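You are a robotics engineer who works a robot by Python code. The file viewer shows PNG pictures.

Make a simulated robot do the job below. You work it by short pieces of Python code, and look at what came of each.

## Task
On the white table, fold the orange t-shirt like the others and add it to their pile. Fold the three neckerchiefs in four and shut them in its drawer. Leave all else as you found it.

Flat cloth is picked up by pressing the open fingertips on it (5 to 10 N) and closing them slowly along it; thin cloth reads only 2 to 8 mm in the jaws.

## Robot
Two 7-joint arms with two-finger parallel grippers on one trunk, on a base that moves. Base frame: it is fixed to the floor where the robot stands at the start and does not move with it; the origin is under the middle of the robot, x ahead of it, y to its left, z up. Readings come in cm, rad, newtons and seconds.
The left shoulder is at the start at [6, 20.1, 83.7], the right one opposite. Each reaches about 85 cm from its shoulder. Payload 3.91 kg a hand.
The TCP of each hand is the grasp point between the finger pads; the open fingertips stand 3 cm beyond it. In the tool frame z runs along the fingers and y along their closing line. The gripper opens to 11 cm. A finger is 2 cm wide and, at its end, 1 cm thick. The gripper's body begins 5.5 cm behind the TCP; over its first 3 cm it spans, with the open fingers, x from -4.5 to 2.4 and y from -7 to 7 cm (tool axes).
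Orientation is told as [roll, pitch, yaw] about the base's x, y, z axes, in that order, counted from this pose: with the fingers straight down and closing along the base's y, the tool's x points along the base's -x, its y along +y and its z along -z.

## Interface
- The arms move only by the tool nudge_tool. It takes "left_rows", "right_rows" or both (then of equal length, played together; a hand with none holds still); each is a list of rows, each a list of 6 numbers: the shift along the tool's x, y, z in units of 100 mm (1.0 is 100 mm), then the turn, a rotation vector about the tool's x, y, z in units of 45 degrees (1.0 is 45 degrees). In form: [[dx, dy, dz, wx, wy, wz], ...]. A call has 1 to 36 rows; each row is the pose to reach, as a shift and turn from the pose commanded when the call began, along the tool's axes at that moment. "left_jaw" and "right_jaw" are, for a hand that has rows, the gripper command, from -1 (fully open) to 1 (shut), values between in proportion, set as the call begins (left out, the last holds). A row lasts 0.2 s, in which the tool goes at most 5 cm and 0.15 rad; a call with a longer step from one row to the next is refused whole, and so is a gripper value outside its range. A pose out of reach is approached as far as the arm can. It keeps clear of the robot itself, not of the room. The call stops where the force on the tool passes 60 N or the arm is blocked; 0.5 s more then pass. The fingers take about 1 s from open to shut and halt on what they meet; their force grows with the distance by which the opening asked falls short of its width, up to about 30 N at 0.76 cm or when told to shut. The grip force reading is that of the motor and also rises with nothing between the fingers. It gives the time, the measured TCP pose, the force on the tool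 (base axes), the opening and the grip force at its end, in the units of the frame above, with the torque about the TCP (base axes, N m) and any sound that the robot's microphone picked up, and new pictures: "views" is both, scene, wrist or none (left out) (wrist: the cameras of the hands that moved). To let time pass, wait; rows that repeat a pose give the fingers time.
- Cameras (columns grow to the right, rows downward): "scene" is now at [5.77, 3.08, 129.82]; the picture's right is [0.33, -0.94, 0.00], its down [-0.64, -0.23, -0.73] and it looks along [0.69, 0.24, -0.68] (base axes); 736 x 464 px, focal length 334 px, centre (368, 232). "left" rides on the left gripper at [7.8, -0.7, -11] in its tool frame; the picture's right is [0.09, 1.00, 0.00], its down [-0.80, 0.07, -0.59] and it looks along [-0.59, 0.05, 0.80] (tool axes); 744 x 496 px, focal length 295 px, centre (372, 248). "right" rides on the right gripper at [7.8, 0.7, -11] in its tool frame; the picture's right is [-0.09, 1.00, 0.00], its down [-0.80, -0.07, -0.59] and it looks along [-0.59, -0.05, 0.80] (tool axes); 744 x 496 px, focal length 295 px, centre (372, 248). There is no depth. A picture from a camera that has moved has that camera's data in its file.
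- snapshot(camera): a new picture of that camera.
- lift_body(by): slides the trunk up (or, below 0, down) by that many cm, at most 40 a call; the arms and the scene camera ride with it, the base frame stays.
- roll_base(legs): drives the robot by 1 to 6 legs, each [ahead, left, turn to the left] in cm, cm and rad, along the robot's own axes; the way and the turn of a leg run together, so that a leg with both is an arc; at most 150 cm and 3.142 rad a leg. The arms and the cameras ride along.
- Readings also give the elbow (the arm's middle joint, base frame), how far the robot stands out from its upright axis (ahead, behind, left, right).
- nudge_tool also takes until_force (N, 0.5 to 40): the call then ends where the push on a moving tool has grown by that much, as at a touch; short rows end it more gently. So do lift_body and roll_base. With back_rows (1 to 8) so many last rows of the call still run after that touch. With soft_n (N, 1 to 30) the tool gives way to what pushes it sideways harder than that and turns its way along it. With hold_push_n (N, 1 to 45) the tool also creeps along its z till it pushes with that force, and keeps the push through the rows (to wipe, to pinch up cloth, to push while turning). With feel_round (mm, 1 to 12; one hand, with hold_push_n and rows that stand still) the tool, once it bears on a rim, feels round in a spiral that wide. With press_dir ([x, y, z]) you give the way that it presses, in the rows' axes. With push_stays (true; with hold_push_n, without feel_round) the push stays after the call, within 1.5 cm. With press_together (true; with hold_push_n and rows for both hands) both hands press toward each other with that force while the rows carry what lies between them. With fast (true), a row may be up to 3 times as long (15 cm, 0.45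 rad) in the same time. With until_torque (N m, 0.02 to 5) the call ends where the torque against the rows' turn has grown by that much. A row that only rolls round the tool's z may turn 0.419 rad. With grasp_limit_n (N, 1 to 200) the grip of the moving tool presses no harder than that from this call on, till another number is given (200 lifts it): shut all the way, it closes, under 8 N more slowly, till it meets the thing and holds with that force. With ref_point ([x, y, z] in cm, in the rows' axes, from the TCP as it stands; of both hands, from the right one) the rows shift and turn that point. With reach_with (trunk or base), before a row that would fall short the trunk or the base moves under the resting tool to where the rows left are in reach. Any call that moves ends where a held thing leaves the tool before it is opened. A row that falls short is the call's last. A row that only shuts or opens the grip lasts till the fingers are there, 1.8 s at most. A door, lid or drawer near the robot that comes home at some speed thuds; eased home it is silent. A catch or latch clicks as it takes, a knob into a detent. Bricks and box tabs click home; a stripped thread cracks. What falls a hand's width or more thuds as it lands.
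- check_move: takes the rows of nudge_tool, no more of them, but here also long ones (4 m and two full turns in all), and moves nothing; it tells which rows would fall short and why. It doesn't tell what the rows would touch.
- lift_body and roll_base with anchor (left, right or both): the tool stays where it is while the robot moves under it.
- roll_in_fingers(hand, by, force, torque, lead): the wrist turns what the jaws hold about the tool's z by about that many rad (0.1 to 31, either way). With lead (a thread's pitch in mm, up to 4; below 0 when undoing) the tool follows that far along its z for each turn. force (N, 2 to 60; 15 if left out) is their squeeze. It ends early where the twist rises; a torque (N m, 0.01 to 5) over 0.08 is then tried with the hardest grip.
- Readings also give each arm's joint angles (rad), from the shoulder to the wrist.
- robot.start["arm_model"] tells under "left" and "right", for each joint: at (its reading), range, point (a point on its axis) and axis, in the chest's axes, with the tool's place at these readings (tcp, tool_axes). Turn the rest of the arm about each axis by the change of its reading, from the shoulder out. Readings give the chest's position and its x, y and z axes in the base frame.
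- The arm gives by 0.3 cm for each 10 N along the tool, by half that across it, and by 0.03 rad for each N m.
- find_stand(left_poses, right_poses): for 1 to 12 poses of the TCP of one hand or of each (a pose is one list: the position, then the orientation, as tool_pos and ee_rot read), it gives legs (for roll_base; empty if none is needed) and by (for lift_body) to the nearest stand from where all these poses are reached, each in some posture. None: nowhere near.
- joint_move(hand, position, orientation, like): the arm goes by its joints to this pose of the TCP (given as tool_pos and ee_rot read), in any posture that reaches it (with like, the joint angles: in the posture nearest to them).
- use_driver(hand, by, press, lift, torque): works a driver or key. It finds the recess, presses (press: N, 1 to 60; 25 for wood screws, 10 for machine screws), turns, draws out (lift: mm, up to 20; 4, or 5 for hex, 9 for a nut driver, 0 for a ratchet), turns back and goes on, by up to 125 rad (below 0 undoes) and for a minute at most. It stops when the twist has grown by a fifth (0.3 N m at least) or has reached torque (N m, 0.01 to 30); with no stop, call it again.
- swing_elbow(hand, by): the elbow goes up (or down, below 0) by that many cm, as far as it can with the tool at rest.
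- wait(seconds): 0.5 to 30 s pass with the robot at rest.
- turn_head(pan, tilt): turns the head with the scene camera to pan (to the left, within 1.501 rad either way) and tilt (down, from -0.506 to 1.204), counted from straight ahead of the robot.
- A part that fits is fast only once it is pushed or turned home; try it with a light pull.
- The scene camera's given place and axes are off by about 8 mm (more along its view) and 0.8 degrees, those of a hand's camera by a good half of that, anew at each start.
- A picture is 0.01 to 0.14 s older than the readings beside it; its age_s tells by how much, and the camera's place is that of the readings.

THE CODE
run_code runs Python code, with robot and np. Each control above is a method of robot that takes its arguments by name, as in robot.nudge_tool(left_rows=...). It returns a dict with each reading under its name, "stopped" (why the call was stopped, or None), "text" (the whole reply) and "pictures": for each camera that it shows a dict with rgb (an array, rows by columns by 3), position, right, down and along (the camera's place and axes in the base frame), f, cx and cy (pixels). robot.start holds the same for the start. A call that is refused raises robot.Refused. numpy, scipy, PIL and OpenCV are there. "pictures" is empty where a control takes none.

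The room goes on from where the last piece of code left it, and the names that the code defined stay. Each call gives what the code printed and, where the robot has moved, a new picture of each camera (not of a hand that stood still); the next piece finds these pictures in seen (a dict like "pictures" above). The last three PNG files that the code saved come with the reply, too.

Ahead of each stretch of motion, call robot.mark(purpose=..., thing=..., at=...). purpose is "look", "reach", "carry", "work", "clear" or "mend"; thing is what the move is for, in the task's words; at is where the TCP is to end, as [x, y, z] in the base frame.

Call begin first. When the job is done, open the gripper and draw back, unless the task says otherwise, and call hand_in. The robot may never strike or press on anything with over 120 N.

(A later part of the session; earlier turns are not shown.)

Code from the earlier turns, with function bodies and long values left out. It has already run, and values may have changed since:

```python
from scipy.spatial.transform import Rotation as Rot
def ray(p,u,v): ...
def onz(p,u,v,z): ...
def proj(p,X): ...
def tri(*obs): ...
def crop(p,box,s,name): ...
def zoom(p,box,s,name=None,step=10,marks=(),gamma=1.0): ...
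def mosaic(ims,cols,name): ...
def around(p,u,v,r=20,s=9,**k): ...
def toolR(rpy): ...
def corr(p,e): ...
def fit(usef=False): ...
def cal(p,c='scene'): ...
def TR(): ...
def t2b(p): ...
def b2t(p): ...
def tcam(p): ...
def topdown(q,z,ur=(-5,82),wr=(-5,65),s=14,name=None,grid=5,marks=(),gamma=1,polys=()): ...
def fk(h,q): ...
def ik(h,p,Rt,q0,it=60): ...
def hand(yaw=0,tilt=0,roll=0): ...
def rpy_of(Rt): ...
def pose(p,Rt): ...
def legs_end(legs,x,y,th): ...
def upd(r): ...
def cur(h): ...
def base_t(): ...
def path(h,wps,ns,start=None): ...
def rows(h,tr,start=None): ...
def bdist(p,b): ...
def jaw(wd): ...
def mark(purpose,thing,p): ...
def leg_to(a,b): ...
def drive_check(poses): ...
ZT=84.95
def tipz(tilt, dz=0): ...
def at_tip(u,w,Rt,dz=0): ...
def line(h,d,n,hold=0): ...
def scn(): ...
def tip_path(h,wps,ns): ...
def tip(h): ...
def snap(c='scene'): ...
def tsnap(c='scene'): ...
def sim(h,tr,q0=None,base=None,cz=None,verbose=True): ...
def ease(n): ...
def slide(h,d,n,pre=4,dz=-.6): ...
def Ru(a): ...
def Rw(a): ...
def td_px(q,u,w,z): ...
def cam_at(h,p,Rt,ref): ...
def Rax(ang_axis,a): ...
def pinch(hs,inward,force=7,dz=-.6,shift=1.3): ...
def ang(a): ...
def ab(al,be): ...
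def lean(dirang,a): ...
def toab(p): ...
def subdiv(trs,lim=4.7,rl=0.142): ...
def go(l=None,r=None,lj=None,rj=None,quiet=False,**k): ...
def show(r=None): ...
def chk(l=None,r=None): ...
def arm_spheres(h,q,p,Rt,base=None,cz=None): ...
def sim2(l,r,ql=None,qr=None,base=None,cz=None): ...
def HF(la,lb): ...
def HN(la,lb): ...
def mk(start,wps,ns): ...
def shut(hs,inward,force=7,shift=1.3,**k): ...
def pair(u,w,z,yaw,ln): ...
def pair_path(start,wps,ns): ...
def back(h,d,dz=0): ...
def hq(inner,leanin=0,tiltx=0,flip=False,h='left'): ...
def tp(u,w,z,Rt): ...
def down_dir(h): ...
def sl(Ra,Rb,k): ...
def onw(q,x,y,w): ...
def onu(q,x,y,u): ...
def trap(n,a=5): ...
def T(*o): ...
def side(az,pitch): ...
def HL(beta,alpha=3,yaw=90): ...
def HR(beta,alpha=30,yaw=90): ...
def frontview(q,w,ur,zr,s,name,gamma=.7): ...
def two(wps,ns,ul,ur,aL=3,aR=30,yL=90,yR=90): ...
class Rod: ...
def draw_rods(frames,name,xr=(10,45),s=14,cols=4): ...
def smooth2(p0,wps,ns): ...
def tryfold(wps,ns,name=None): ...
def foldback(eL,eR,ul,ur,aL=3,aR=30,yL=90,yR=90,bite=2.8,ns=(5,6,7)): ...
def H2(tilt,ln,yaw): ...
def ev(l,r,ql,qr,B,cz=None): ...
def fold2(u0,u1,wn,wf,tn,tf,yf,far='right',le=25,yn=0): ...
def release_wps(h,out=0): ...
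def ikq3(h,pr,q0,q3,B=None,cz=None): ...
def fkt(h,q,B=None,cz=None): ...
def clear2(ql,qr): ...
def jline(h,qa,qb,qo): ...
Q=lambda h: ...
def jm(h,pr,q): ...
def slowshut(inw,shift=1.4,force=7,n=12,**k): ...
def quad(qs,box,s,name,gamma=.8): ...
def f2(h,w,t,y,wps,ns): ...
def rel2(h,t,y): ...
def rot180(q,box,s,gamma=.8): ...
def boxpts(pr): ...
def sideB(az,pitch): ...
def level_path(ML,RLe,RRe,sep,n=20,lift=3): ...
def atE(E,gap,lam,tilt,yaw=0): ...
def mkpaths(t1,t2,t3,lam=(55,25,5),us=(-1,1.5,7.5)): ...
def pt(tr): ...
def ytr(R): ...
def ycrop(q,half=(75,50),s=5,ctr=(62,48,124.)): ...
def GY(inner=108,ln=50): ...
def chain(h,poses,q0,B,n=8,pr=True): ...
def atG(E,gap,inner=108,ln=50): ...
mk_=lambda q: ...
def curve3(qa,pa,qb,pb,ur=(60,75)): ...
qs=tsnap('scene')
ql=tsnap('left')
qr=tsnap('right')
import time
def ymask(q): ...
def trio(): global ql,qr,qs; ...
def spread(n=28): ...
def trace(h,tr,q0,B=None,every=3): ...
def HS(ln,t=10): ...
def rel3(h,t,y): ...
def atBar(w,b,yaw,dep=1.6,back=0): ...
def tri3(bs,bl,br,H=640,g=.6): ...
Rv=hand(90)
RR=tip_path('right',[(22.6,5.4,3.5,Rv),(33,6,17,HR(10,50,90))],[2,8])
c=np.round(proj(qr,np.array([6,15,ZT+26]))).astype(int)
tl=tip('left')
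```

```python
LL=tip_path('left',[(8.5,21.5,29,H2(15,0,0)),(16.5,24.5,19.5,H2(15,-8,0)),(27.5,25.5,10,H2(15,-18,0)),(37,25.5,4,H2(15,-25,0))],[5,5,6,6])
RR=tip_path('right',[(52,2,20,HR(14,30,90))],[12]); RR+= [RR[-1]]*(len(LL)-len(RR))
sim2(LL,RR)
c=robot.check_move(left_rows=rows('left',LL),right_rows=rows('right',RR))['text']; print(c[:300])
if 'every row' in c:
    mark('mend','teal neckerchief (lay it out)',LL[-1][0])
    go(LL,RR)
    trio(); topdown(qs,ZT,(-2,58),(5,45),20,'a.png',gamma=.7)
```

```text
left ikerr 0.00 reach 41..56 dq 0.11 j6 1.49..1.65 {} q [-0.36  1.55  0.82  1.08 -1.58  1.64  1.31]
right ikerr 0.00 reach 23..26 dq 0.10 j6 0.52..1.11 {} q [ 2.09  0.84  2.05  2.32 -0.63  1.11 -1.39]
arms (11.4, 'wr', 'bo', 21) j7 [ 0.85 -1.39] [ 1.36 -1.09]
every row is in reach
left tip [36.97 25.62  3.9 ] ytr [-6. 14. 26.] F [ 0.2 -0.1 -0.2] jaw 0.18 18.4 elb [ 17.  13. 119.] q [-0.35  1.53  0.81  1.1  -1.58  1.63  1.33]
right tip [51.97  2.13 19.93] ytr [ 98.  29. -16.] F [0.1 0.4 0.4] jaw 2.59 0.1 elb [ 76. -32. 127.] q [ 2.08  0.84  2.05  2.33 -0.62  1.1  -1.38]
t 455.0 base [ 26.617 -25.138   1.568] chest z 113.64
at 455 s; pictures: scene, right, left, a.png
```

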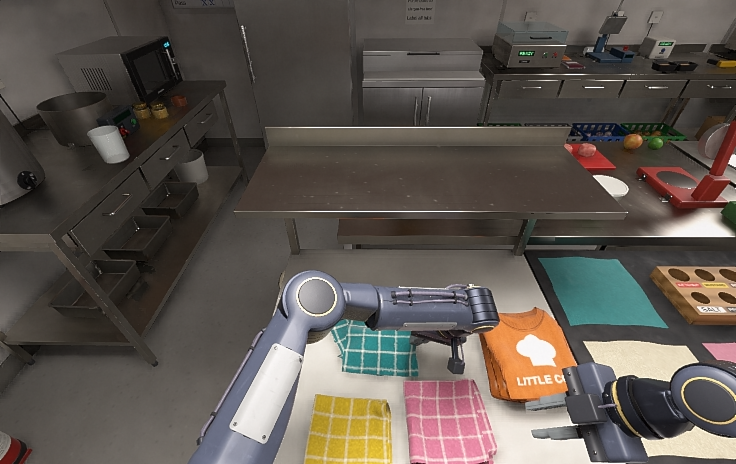

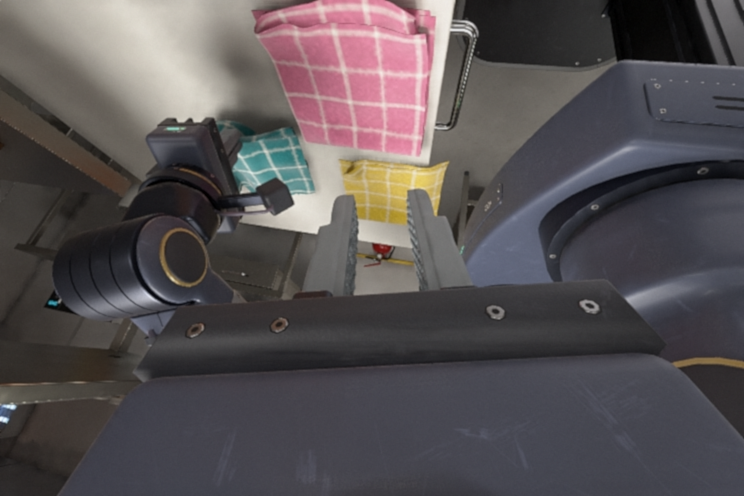

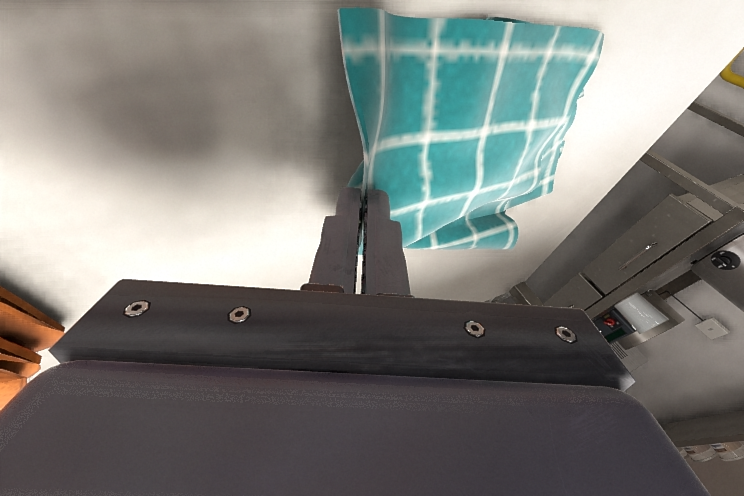

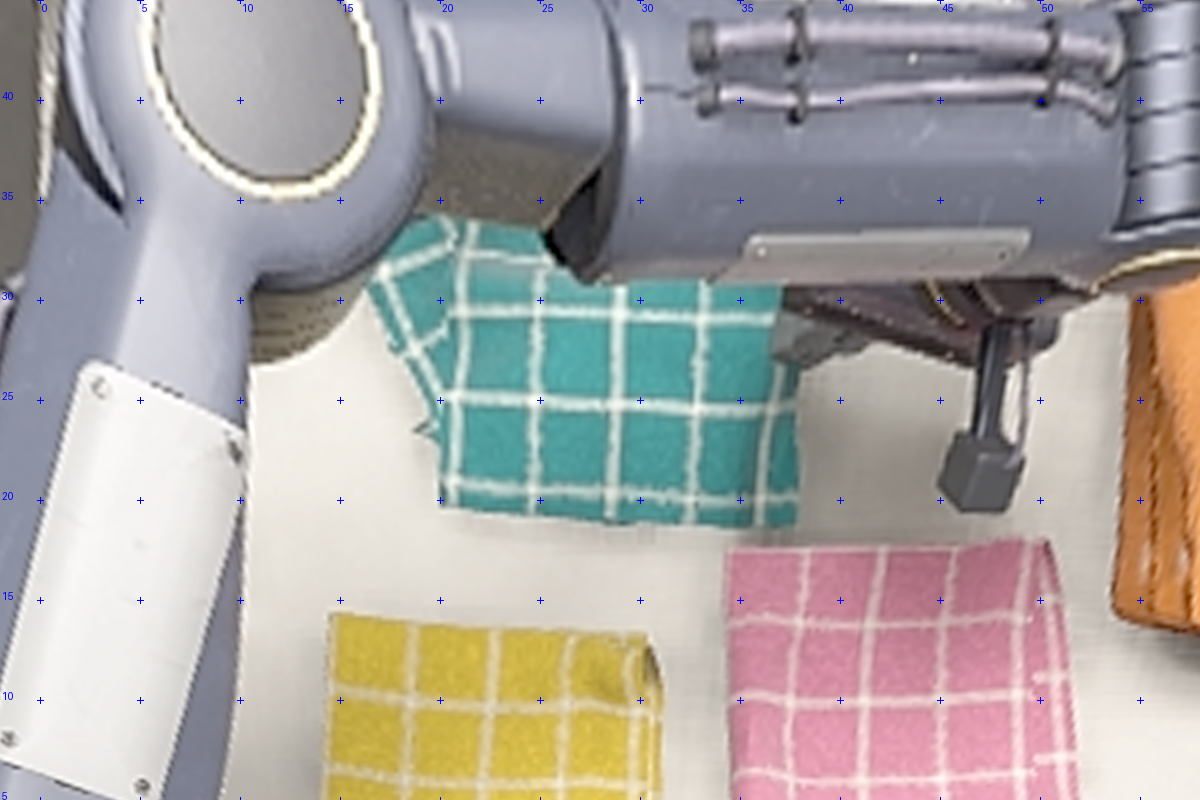

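```python
u,w,z=tip('left'); RC=H2(16,2,-13)
LL=tip_path('left',[(u+.5,w,z+.1,H2(15,-25,0)),(u+3.5,w,z+1.2,H2(15,-22,0)),(u+1,w+.5,11,H2(16,-10,-3)),(19,30,9,H2(16,0,-11)),(17.3,30.6,5.5,RC)],[2,3,4,6,3])
sim2(LL,[cur('right')]*len(LL))
mark('reach','corner of the teal neckerchief',LL[-1][0])
go(LL,None,lj=jaw(4.0))
trio(); topdown(qs,ZT,(-2,58),(5,45),20,'a.png',gamma=.7); topdown(ql,ZT,(8,34),(16,42),36,'b.png',grid=2,gamma=.7)
```

```text
left ikerr 0.00 reach 44..58 dq 0.13 j6 1.16..1.64 {} q [ 0.43  1.2   1.    1.64 -1.62  1.16  0.92]
right ikerr 0.00 reach 26..26 dq 0.02 j6 1.11..1.11 {} q [ 2.08  0.85  2.03  2.32 -0.63  1.11 -1.39]
arms (9.9, 'wr', 'bo', 5) j7 [ 0.92 -1.39] [ 1.31 -1.39]
left tip [17.29 30.74  5.55] ytr [-13.  16.   2.] F [ 0.   0.1 -0.2] jaw 4.0 0.0 elb [-10.   9. 121.] q [ 0.44  1.2   1.02  1.65 -1.63  1.17  0.92]
right tip [51.92  2.14 19.94] ytr [ 98.  29. -16.] F [0.6 0.5 0. ] jaw 2.59 0.1 elb [ 76. -32. 127.] q [ 2.08  0.84  2.05  2.33 -0.62  1.1  -1.38]
t 459.0 base [ 26.617 -25.138   1.568] chest z 113.71
at 459 s; pictures: scene, left, a.png, b.png
```

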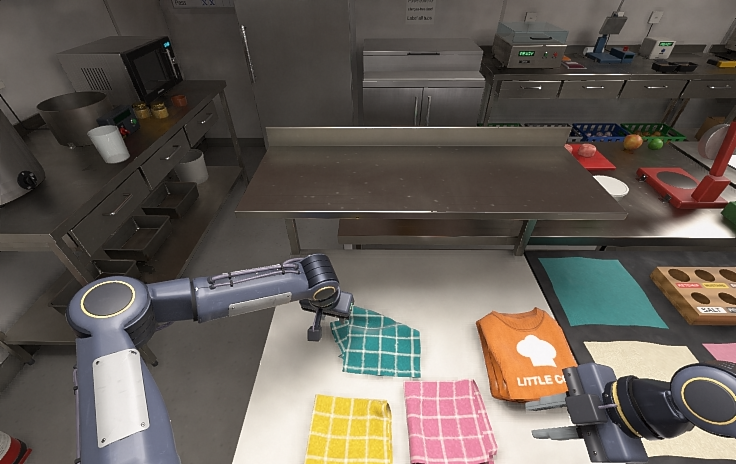

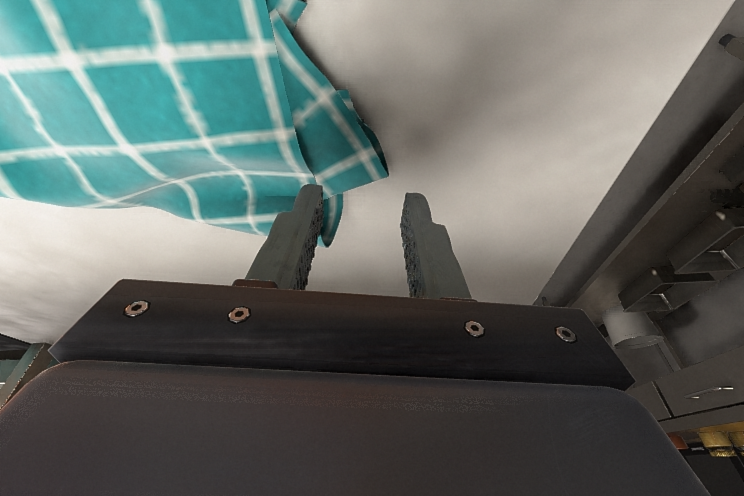

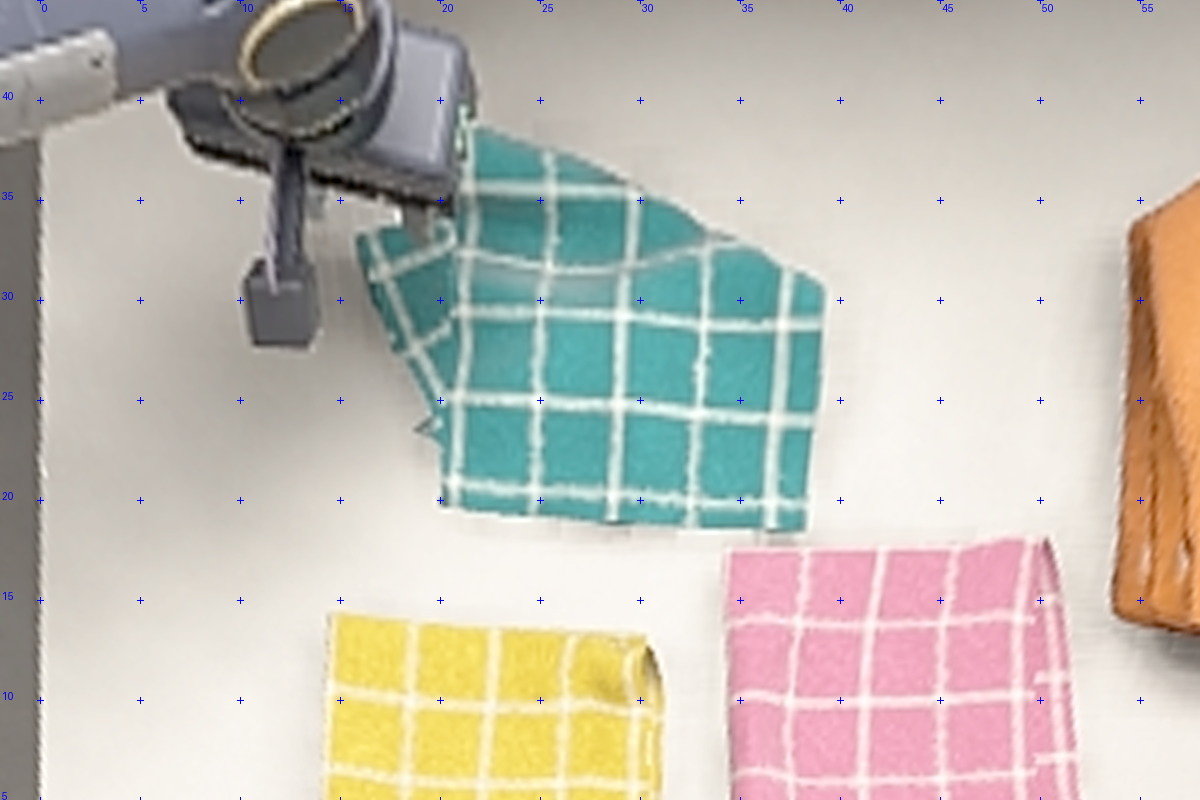

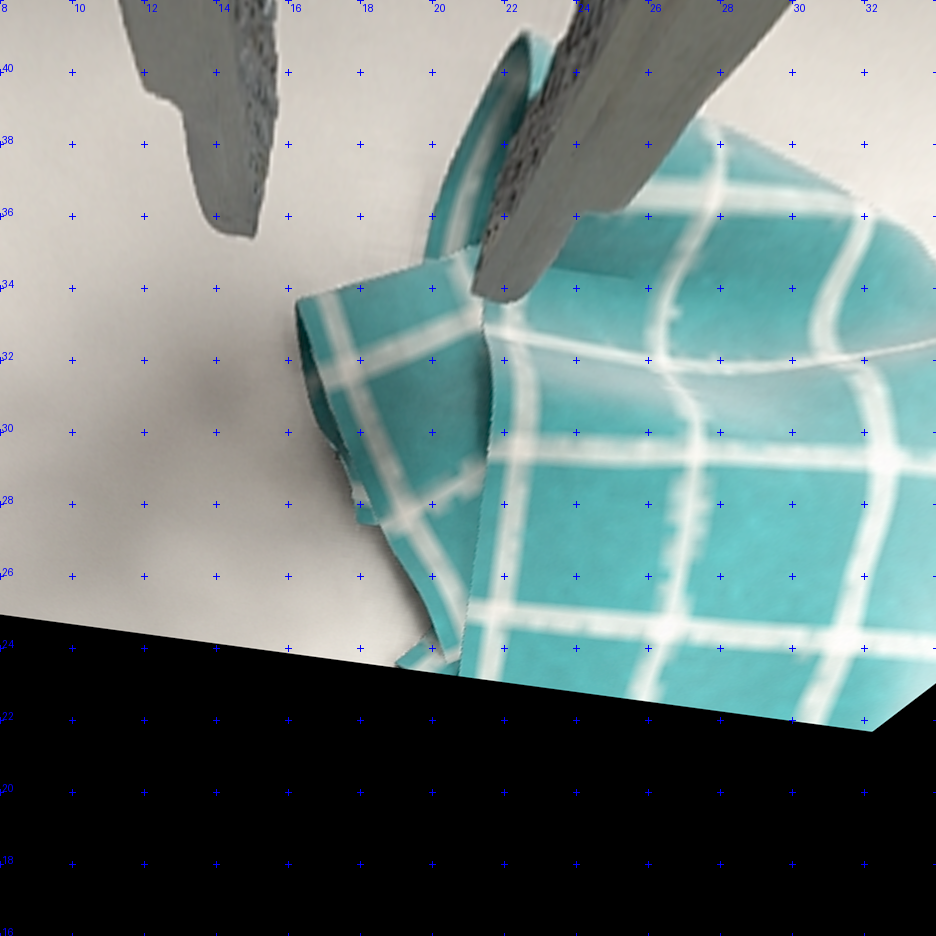

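```python
RC=lean(45,4)@hand(45)
LL=tip_path('left',[(19.5,24.5,6.2,sl(cur('left')[1],RC,.55)),(20.8,20.5,4.5,RC)],[5,4])
sim2(LL,[cur('right')]*len(LL))
mark('reach','corner of the teal neckerchief',LL[-1][0])
go(LL,None)
qa=ql; trio(); topdown(ql,ZT,(14,32),(14,30),55,'b.png',grid=1,gamma=.7); zoom(ql,(250,60,480,290),4,'a.png',step=20,gamma=.6)
```

```text
left ikerr 0.00 reach 41..44 dq 0.13 j6 1.20..1.28 {} q [ 0.41  1.22  1.03  1.79 -1.45  1.26  2.05]
right ikerr 0.00 reach 26..26 dq 0.02 j6 1.11..1.11 {} q [ 2.07  0.84  2.03  2.32 -0.63  1.11 -1.39]
arms (24.8, 'cam', 'fi', 8) j7 [ 1.05 -1.39] [ 2.05 -1.39]
left tip [20.82 20.43  4.61] ytr [45.  0. -4.] F [ 0.1 -0.   0.3] jaw 4.0 0.0 elb [ -9.  10. 121.] q [ 0.42  1.2   1.04  1.8  -1.44  1.26  2.06]
right tip [51.94  2.13 19.94] ytr [ 98.  29. -16.] F [-0.1  0.4  0.4] jaw 2.59 0.0 elb [ 76. -32. 127.] q [ 2.08  0.84  2.05  2.33 -0.62  1.1  -1.38]
t 461.2 base [ 26.617 -25.138   1.568] chest z 113.62
at 461 s; pictures: scene, left, b.png, a.png
```

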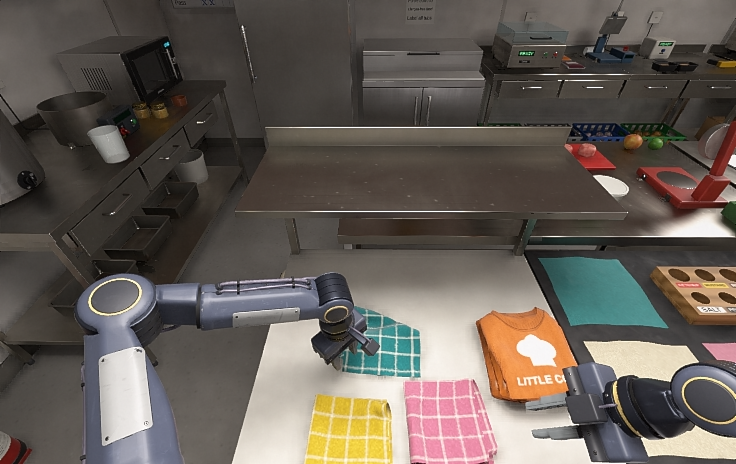

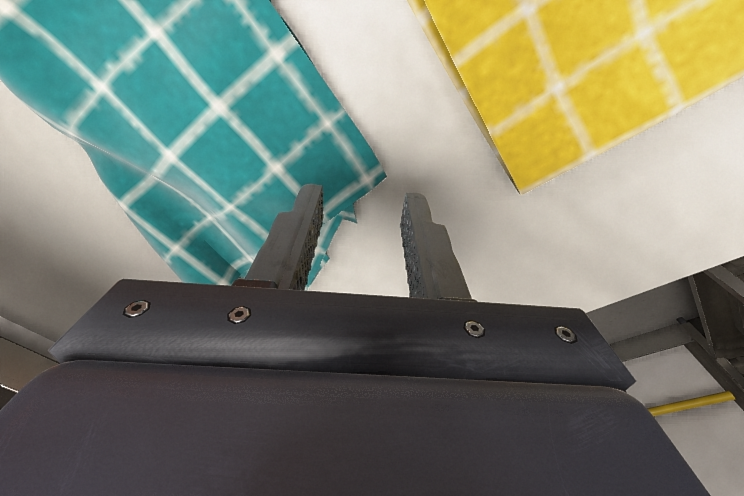

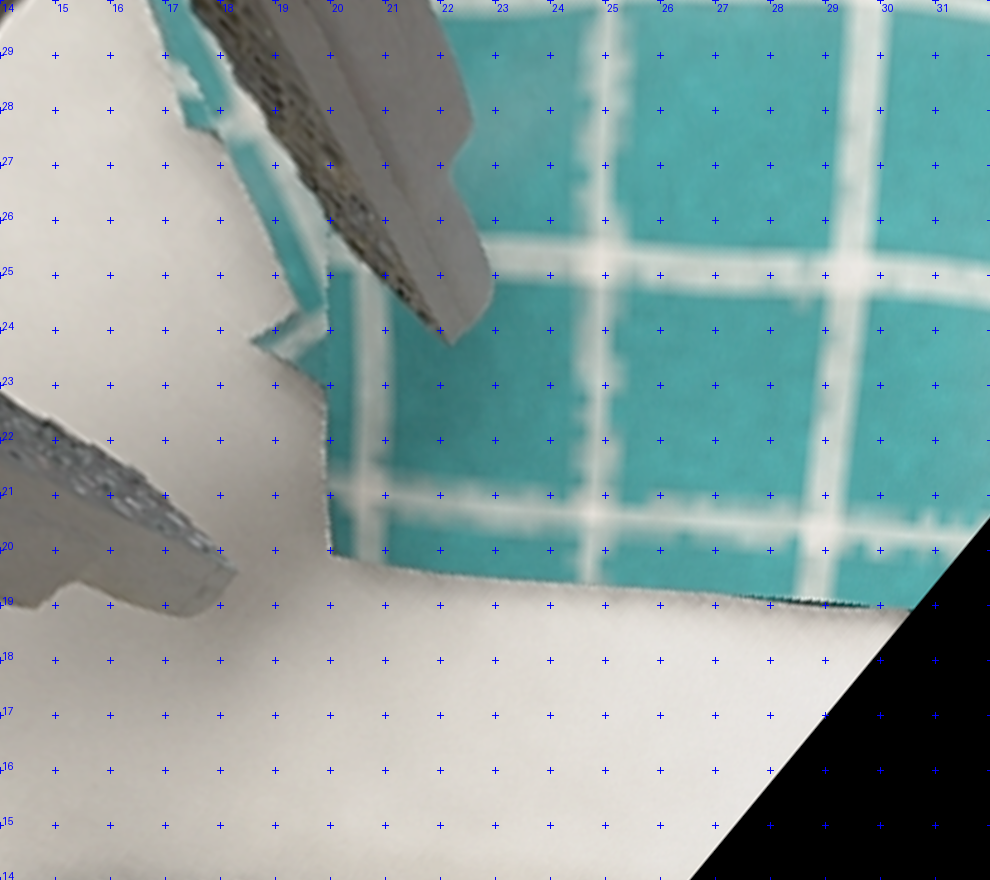

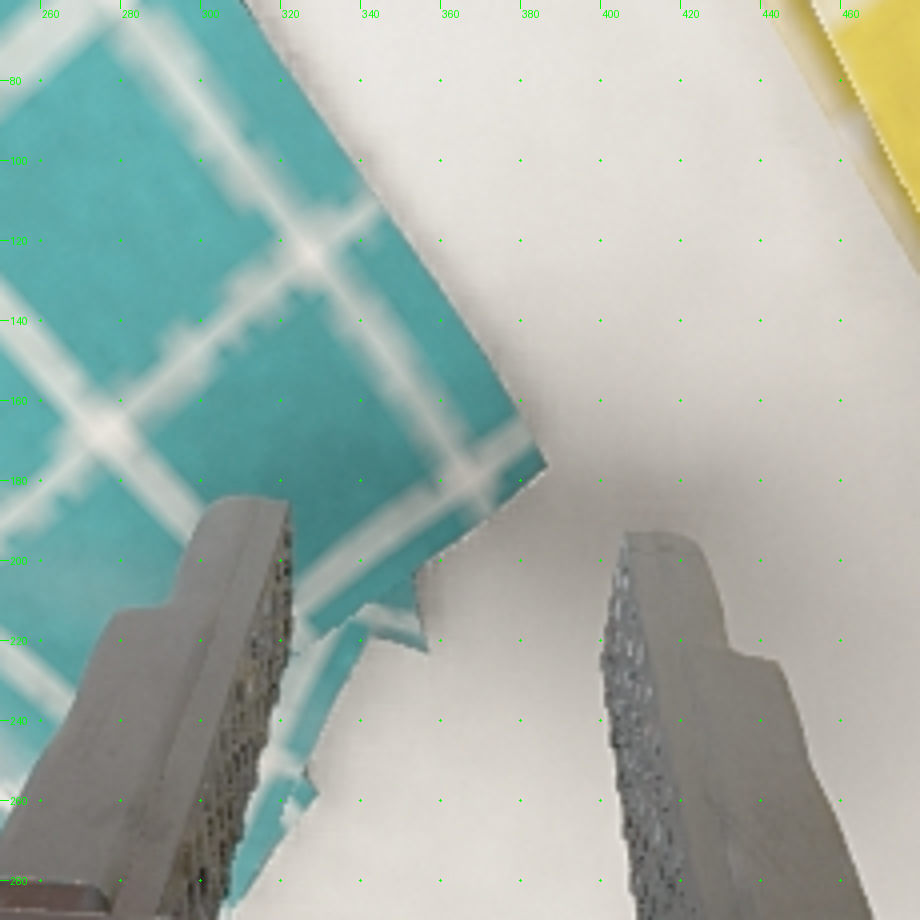

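```python
RC=lean(45,1.5)@hand(45); dC=np.array([.707,.707,0])
go(tip_path('left',[(20.85,20.25,.8,RC)],[4]),None,quiet=True)
go(line('left',[0,0,-.5],1,4),None,hold_push_n=7,press_dir=down_dir('left'))
a=tsnap('left')
p,Rt=cur('left')
go([(p+dC*k,Rt) for k in np.r_[np.linspace(.3,1.3,11),1.3,1.3]],None,lj=1,hold_push_n=7,press_dir=down_dir('left'),grasp_limit_n=7.5)
trio(); quad([a,ql],(270,110,470,290),4,'a.png',gamma=.6)
```

```text
left tip [20.9  20.29  0.21] ytr [45. -0. -2.] F [-0.6 -1.1  7.9] jaw 4.0 0.1 elb [ -8.  11. 118.] q [ 0.4   1.29  0.96  1.76 -1.51  1.23  2.06]
right tip [51.94  2.11 19.93] ytr [ 98.  29. -16.] F [-0.2  0.8  0.4] jaw 2.59 0.2 elb [ 76. -32. 127.] q [ 2.08  0.84  2.05  2.33 -0.63  1.1  -1.38]
t 463.6 base [ 26.617 -25.138   1.568] chest z 113.75
left tip [21.82 21.22  0.27] ytr [45. -0. -2.] F [-0.5 -0.2  7. ] jaw 0.18 24.5 elb [ -7.  11. 118.] q [ 0.37  1.31  0.95  1.72 -1.5   1.24  2.04]
right tip [51.94  2.12 19.94] ytr [ 98.  29. -16.] F [-0.2  0.8  0.2] jaw 2.59 0.0 elb [ 76. -32. 127.] q [ 2.08  0.84  2.05  2.33 -0.62  1.1  -1.38]
t 466.4 base [ 26.617 -25.138   1.568] chest z 113.75
at 466 s; pictures: scene, left, a.png
```

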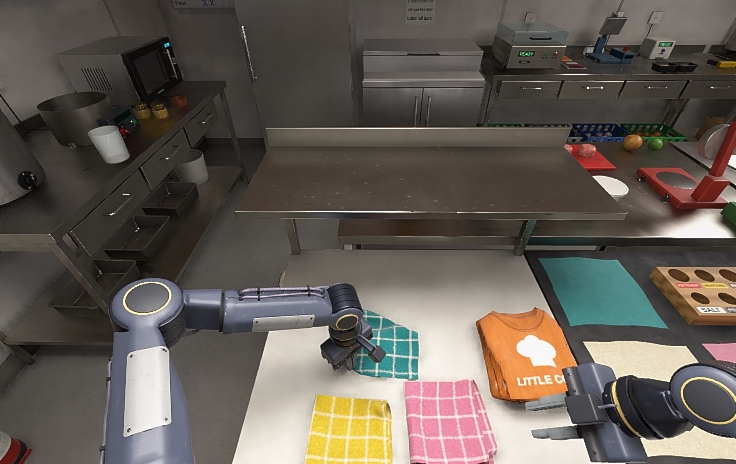

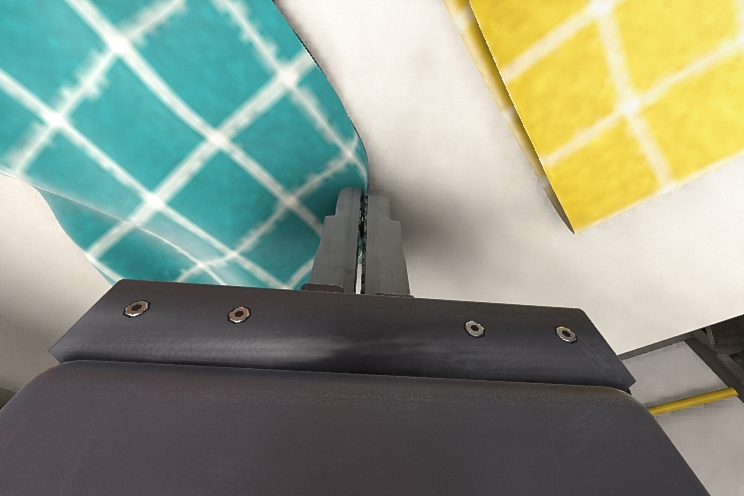

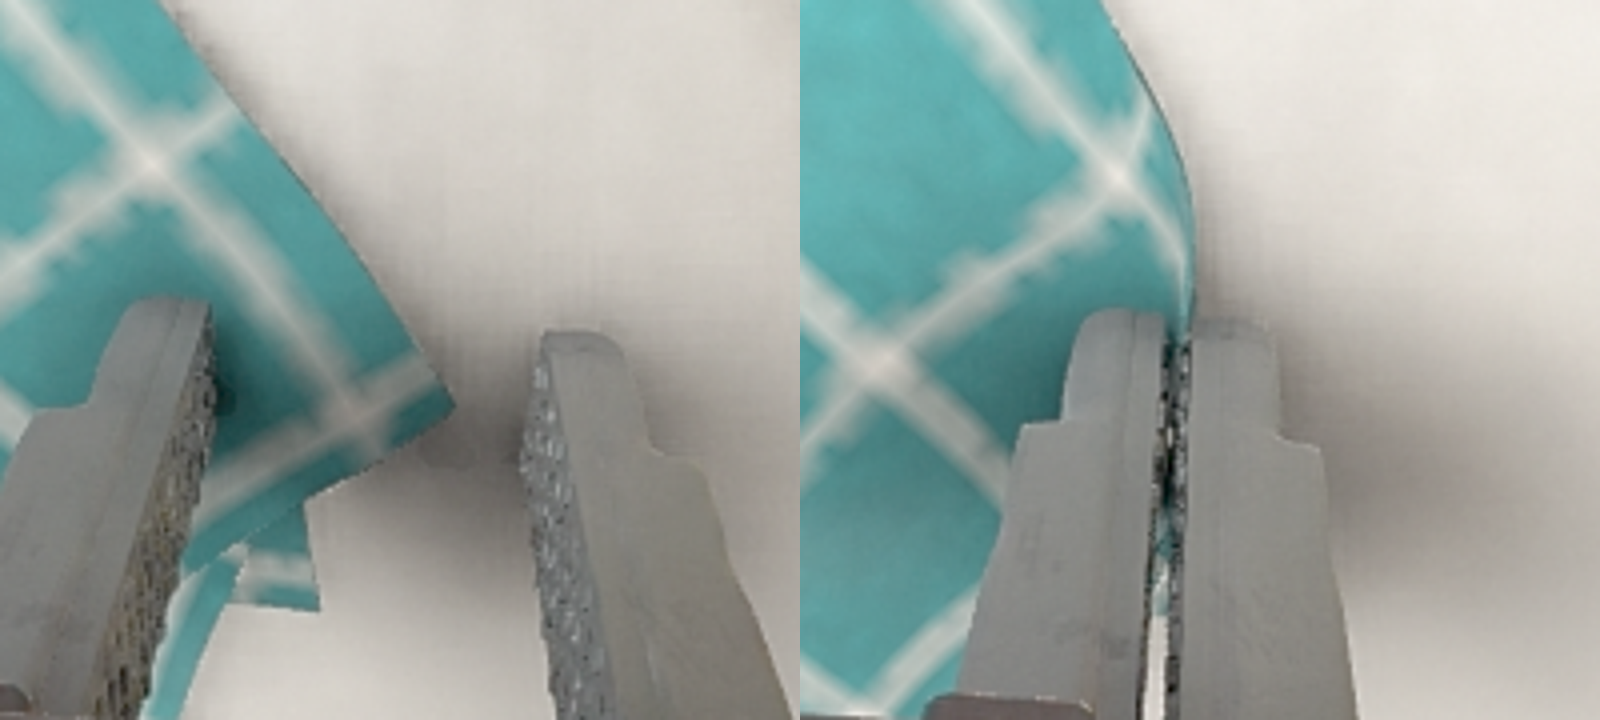

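```python
n=26
LL=[cur('left')]+tip_path('left',[(23,22.5,10,Ru(4)@hand(45)),(22,22.5,26,Ru(12)@hand(45)),(16,21,43,Ru(16)@hand(45)),(15,21,42,Ru(16)@hand(45))],[6,7,9,3])
t0=tip('right')+[0,0,ZT]; t1=np.array([39,15,ZT+17.5])
RR=[tp(*(t0+(t1-t0)*k**2),Ru(14*(1-k))@Rw(-(30+40*k))@hand(90-180*k)) for k in trap(n,2)]
print(np.allclose(RR[-1][1],side(180,20),atol=1e-6),len(LL),len(subdiv({'left':LL,'right':RR})['left']))
sim2(LL,RR)
c=robot.check_move(left_rows=rows('left',LL),right_rows=rows('right',RR))['text']; print(c[:300])
if 'every row' in c:
    mark('mend','teal neckerchief (hang it by a corner)',LL[-1][0])
    go(LL,RR,lj=1,rj=jaw(2.4),grasp_limit_n=20)
    time.sleep(1.5); trio(); zoom(qs,(240,200,440,420),4.5,'a.png',step=20,gamma=.7)
```

```text
True 26 36
left ikerr 0.00 reach 43..51 dq 0.04 j6 1.24..1.84 {} q [ 0.36  0.62  1.49  1.39 -1.04  1.81  1.71]
right ikerr 0.00 reach 26..37 dq 0.12 j6 0.95..1.10 {} q [0.97 0.77 0.76 1.92 0.39 0.95 0.99]
arms (22.0, 'cam', 'bo', 11) j7 [ 1.71 -1.36] [2.04 0.99]
right hand would fall short: row 24, 25, 26 (row 24: joint 2, 7 at its end (1 is at the shoulder); short by 0.3 cm and 0.977 rad; another posture of the arm reaches the last pose; with reach_with the robot looks for a place from which the rows are in reach)
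at 466 s; pictures: scene
```

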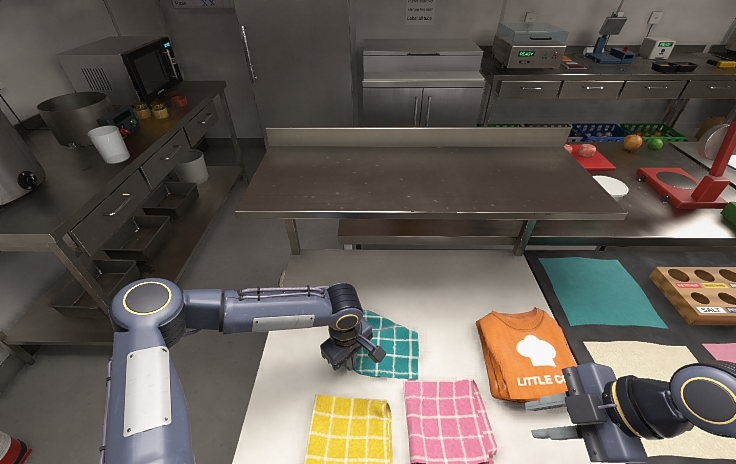

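```python
RR=[tp(*(t0+(t1-t0)*k**1.5),Ru(14*(1-k))@Rw(-(30+40*k))@hand(90-150*k)) for k in trap(n,2)]
print(len(subdiv({'left':LL,'right':RR})['left']))
sim2(LL,RR)
c=robot.check_move(left_rows=rows('left',LL),right_rows=rows('right',RR))['text']; print(c[:300])
if 'every row' in c:
    mark('mend','teal neckerchief (hang it by a corner)',LL[-1][0])
    go(LL,RR,lj=1,rj=jaw(2.4),grasp_limit_n=20)
    time.sleep(1.5); trio(); zoom(qs,(240,200,440,420),4.5,'a.png',step=20,gamma=.7)
```

```text
26
left ikerr 0.00 reach 43..51 dq 0.04 j6 1.24..1.84 {} q [ 0.36  0.62  1.49  1.39 -1.04  1.81  1.71]
right ikerr 0.00 reach 26..37 dq 0.09 j6 0.92..1.10 {} q [1.03 0.82 0.86 1.92 0.3  0.92 0.55]
arms (20.7, 'cam', 'bo', 12) j7 [ 1.71 -1.36] [2.04 0.55]
every row is in reach
left tip [14.93 21.16 41.63] ytr [ 46.  11. -11.] F [ 0.2 -0.2 -0.1] jaw 0.18 18.4 elb [ -8.  -3. 139.] q [ 0.35  0.52  1.36  1.4  -0.94  1.72  1.65]
right tip [39.01 15.04 17.46] ytr [-31. -54.  54.] F [-0.2  0.8  0.9] jaw 2.29 0.1 elb [ 75.  -7. 128.] q [1.03 0.81 0.86 1.94 0.31 0.91 0.54]
t 472.7 base [ 26.617 -25.138   1.568] chest z 113.68
at 474 s; pictures: scene, right, left, a.png
```

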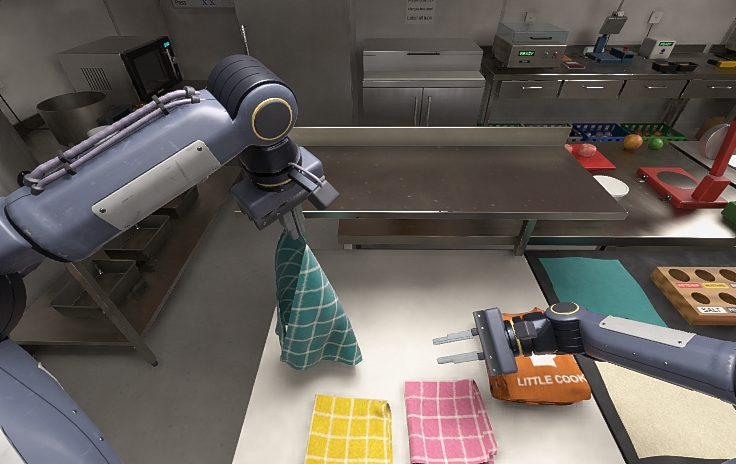

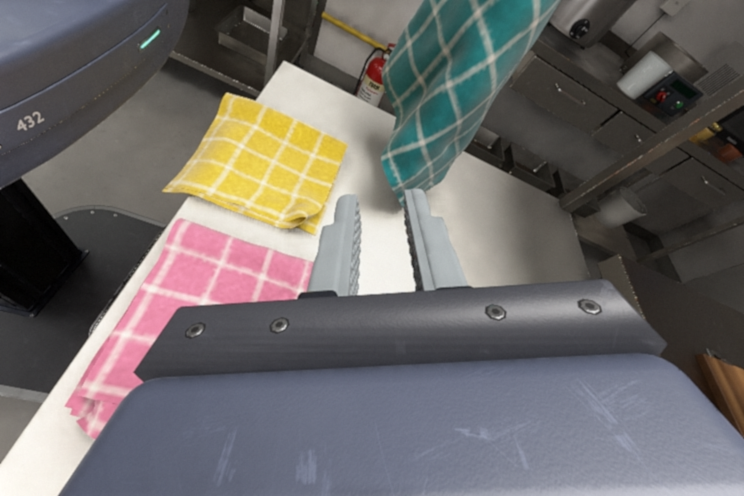

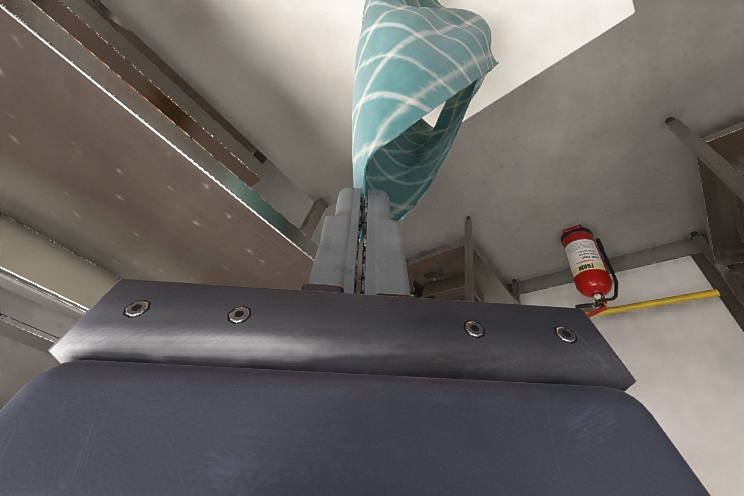

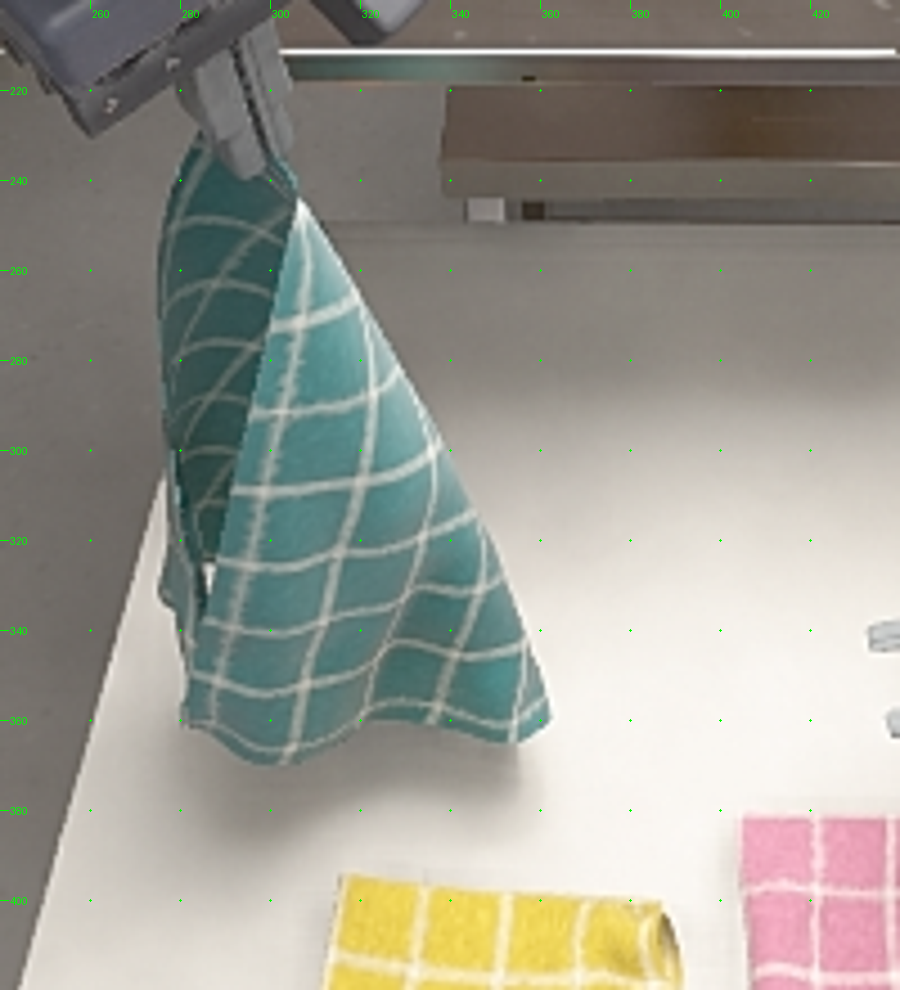

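```python
upd(robot.wait(seconds=1)); trio()
tri3((265,315,345,385),(400,0,520,150),(360,20,470,210)).save('a.png')
```

```text
at 475 s; pictures: scene, a.png
```

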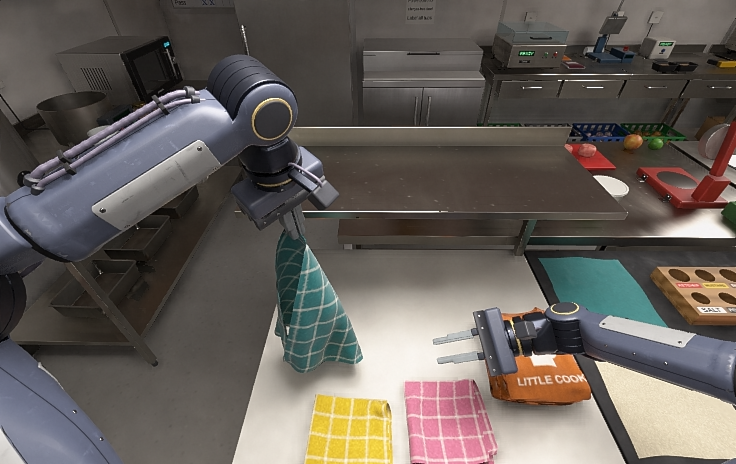

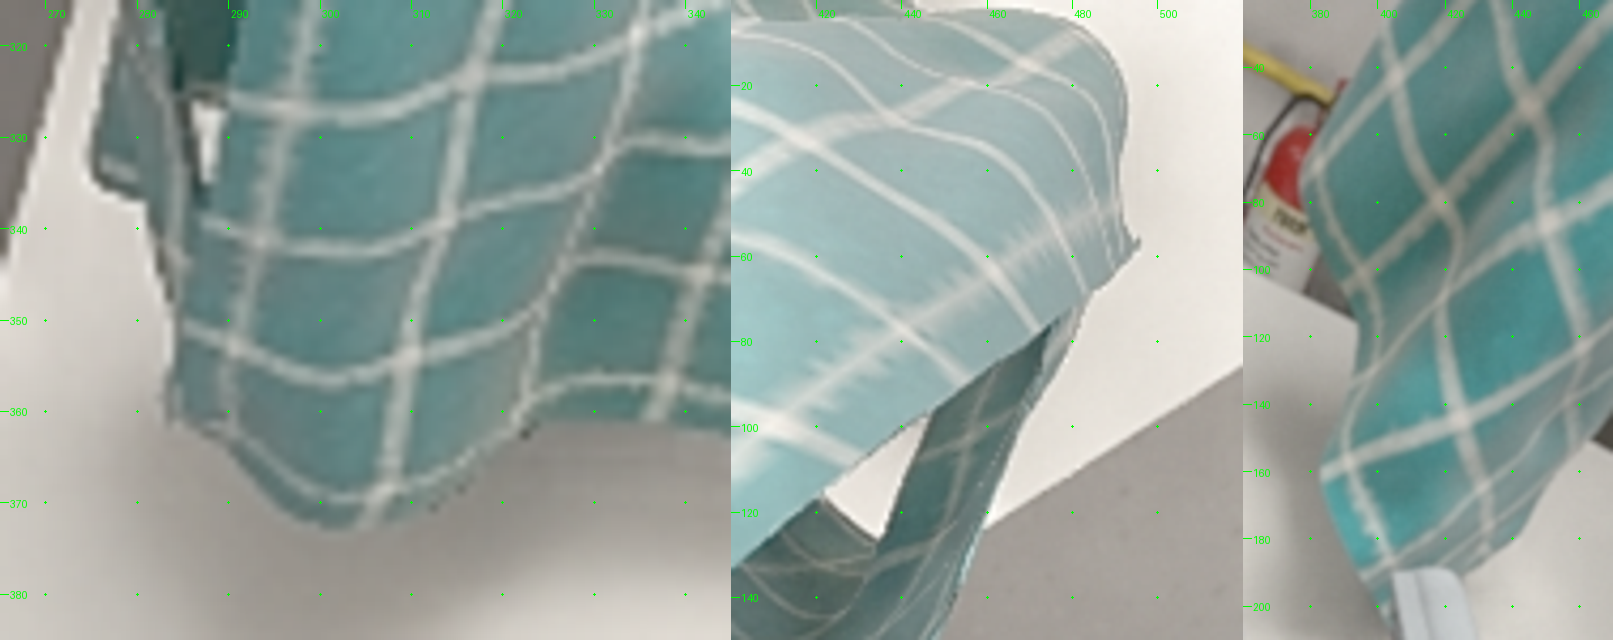

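```python
Z=np.array([0,0,ZT])
for nm,a,b in [('corner',(283.5,361.5),(496,57)),('x11',(290,361.8),(490,49)),('x21',(307,369.5),(481,9)),('x12',(290.7,353.3),(487,49.5)),('x13',(293.5,341.3),(476,55)),('x14',(296,327.3),(460,63)),('x22',(310,353.7),(475,12)),('x23',(314,339),(466,16.5))]:
    X=tri((qs,*a),(ql,*b)); X=X[0] if isinstance(X,tuple) else X; print(nm,(X-Z).round(1),np.round(proj(qs,X),1),np.round(proj(ql,X),1))
print('inner flap',[(onz(ql,481,73,ZT+h)-Z).round(1) for h in (12,15,18)],[(onz(ql,468,100,ZT+h)-Z).round(1) for h in (15,20,25)])
```

```text
corner [ 9.6 14.6 13.8] [283.7 361.5] [496.2  57.3]
x11 [10.7 14.8 13.4] [289.7 361.8] [489.8  48.5]
x21 [14.1 14.  11.9] [307.3 369.5] [481.3   9.5]
x12 [11.4 14.9 16.4] [291.2 353.4] [487.5  50.3]
x13 [12.3 15.7 19.2] [294.2 341.4] [476.7  56.2]
x14 [13.1 16.8 22.2] [297.5 327.4] [461.7  65.6]
x22 [15.2 14.4 17.2] [309.7 353.7] [474.7  11.5]
x23 [16.2 14.9 21.4] [312.8 339. ] [464.5  14.1]
inner flap [array([ 8.6, 16.7, 12. ]), array([ 9.5, 16.5, 15. ]), array([10.4, 16.2, 18. ])] [array([ 7.8, 18.9, 15. ]), array([ 9.4, 18.1, 20. ]), array([11.1, 17.3, 25. ])]
at 475 s; pictures: none, as the robot has not moved
```

```python
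def turnL(y1,end=(15,23),n=20,tl=16):
    u,w,z=tip('left'); ks=trap(n,4)
    return [tp(u+(end[0]-u)*k,w+(end[1]-w)*k,ZT+z+(42.3-z)*k+2.6*min(1,4*k,6*(1-k)),Ru(16+(tl-16)*k)@hand(45+(y1-45)*k)) for k in ks]
for y1,end in((150,(15,23)),(165,(15,23)),(165,(10,23)),(175,(10,23))):
    LL=turnL(y1,end); a=trace('left',LL,Q('left'),every=0); print(y1,end,a[0].round(2),a[1:],robot.check_move(left_rows=rows('left',LL))['text'][:200])
    th=np.radians(y1-45); c=np.array(end)+Rot.from_euler('z',th).as_matrix()[:2,:2]@[-5.4,-6.4]; az=y1-45
    q=chain('right',[('pre',tp(*(np.r_[c,ZT+14]-side(az+15,20)[:,2]*7),side(az+15,20))),('grip',tp(*(np.r_[c,ZT+14]+side(az+15,20)[:,2]*2),side(az+15,20)))],Q('right'),base_t())
```

```text
150 (15, 23) [-0.94  0.34 -0.61  1.31 -0.23  1.41  2.97] (np.float64(0.43), np.float64(0.0)) every row is in reach
pre err 0.00 [ 0.79  2.03  1.27  2.6   0.03 -1.57  0.95] elb [62.  2. 92.] reach 18
grip err 0.00 [ 0.73  2.03  1.27  2.3   0.02 -1.33  0.97] elb [61.  3. 93.] reach 27
165 (15, 23) [-1.28  0.54 -1.25  1.31  0.13  1.39  2.97] (np.float64(0.62), np.float64(0.0)) every row is in reach
pre err 0.00 [ 1.07  1.72  1.37  2.48  0.5  -0.93  0.77] elb [73. -3. 99.] reach 21
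grip err 0.00 [ 0.86  1.86  1.32  2.22  0.38 -0.9   0.76] elb [67.  2. 96.] reach 29
165 (10, 23) [-1.19  0.39 -1.13  1.34 -0.02  1.38  2.97] (np.float64(0.57), np.float64(0.0)) every row is in reach
pre err 0.00 [ 0.86  1.84  1.35  2.44  0.37 -1.09  0.84] elb [67.  2. 97.] reach 23
grip err 0.00 [ 0.69  1.93  1.32  2.15  0.29 -0.99  0.82] elb [62.  5. 96.] reach 31
175 (10, 23) [-1.29  0.55 -1.43  1.34  0.22  1.4   2.97] (np.float64(0.71), np.float64(0.0)) every row is in reach
pre err 0.00 [ 0.92  1.56  1.31  2.3   0.63 -0.65  0.76] elb [ 72.   1. 105.] reach 27
grip err 0.00 [ 0.7   1.72  1.27  2.05  0.52 -0.66  0.76] elb [ 65.   6. 102.] reach 34
at 475 s; pictures: scene
```

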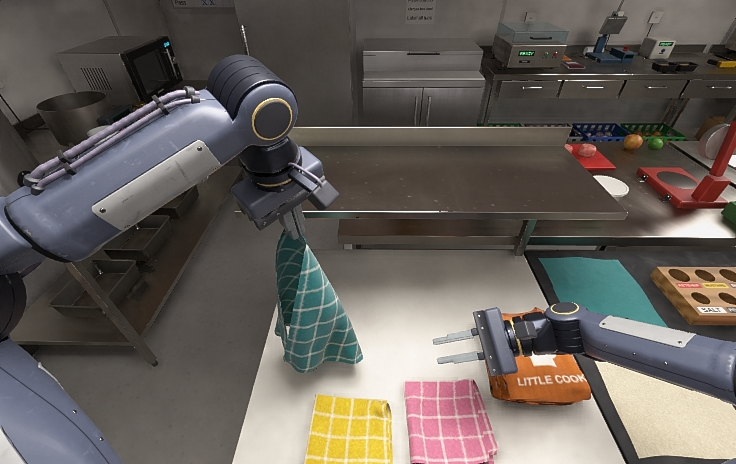

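```python
c=np.array([18.2,21.5,ZT+14])
for az in (125,140):
  for pit in (20,32):
    Rs=side(az,pit); pre=tp(*(c+[0,0,1]-Rs[:,2]*9),Rs); g=tp(*(c+[0,0,1]+Rs[:,2]*2.4),Rs)
    RR=path('right',[pre],[20]); R2=path('right',[g],[6],start=pre)
    a=trace('right',RR,Q('right'),every=0); Rb=Rot.from_euler('z',base_t()[2]).as_matrix()
    b=trace('right',R2,a[0],every=0)
    el=lambda q:(Rb@fk('right',q)[2][3]+[base_t()[0],base_t()[1],113.7]).round(0)
    print(az,pit,a[0].round(2),a[1],el(a[0]),b[0].round(2),b[1],el(b[0]))
LL=turnL(165,(10,23),22); trace('left',LL,Q('left'),every=2)
```

```text
125 20 [ 0.68  1.93  1.36  2.54  0.18 -1.51  1.  ] 0.16 [61.  5. 96.] [ 0.59  1.98  1.33  2.16  0.12 -1.23  0.98] 0.07 [58.  7. 95.]
125 32 [ 0.46  1.36  1.41  2.44  0.72 -1.4   1.39] 0.16 [ 63.  10. 115.] [ 0.38  1.53  1.21  2.11  0.51 -1.2   1.31] 0.06 [ 59.  12. 111.]
140 20 [ 0.93  1.6   1.37  2.46  0.53 -0.89  0.88] 0.13 [ 72.   1. 103.] [ 0.67  1.78  1.29  2.12  0.39 -0.84  0.87] 0.06 [ 64.   7. 100.]
140 32 [ 0.69  1.09  1.33  2.37  0.86 -0.76  1.16] 0.11 [ 70.   4. 122.] [ 0.45  1.37  1.13  2.08  0.65 -0.79  1.15] 0.05 [ 63.  10. 115.]
   0 [ 0.33  0.52  1.34  1.39 -0.94  1.72  1.68] [ -9.  -3. 139.] 0.0
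   2 [ 0.32  0.51  1.32  1.37 -0.93  1.73  1.77] [ -8.  -4. 140.] 0.0
   4 [ 0.3   0.49  1.29  1.33 -0.91  1.74  1.94] [ -8.  -4. 140.] 0.0
   6 [ 0.28  0.47  1.25  1.29 -0.89  1.75  2.13] [ -8.  -5. 141.] 0.0
   8 [ 0.28  0.45  1.21  1.29 -0.86  1.73  2.34] [ -8.  -5. 141.] 0.0
   10 [ 0.28  0.43  1.17  1.28 -0.84  1.72  2.54] [ -8.  -6. 141.] 0.0
   12 [ 0.27  0.41  1.13  1.27 -0.82  1.7   2.74] [ -7.  -6. 142.] 0.0
   14 [ 0.27  0.4   1.09  1.27 -0.8   1.69  2.95] [ -7.  -7. 142.] 0.0
   16 [-0.17  0.26  0.37  1.26 -0.53  1.56  2.97] [ -3. -11. 145.] 0.0
   18 [-0.93  0.29 -0.68  1.31 -0.23  1.43  2.97] [  3. -14. 147.] 0.0
   20 [-1.17  0.38 -1.08  1.34 -0.05  1.38  2.97] [  7. -14. 147.] 0.0
   21 [-1.19  0.39 -1.13  1.34 -0.02  1.38  2.97] [  7. -14. 147.] 0.0
at 475 s; pictures: none, as the robot has not moved
```

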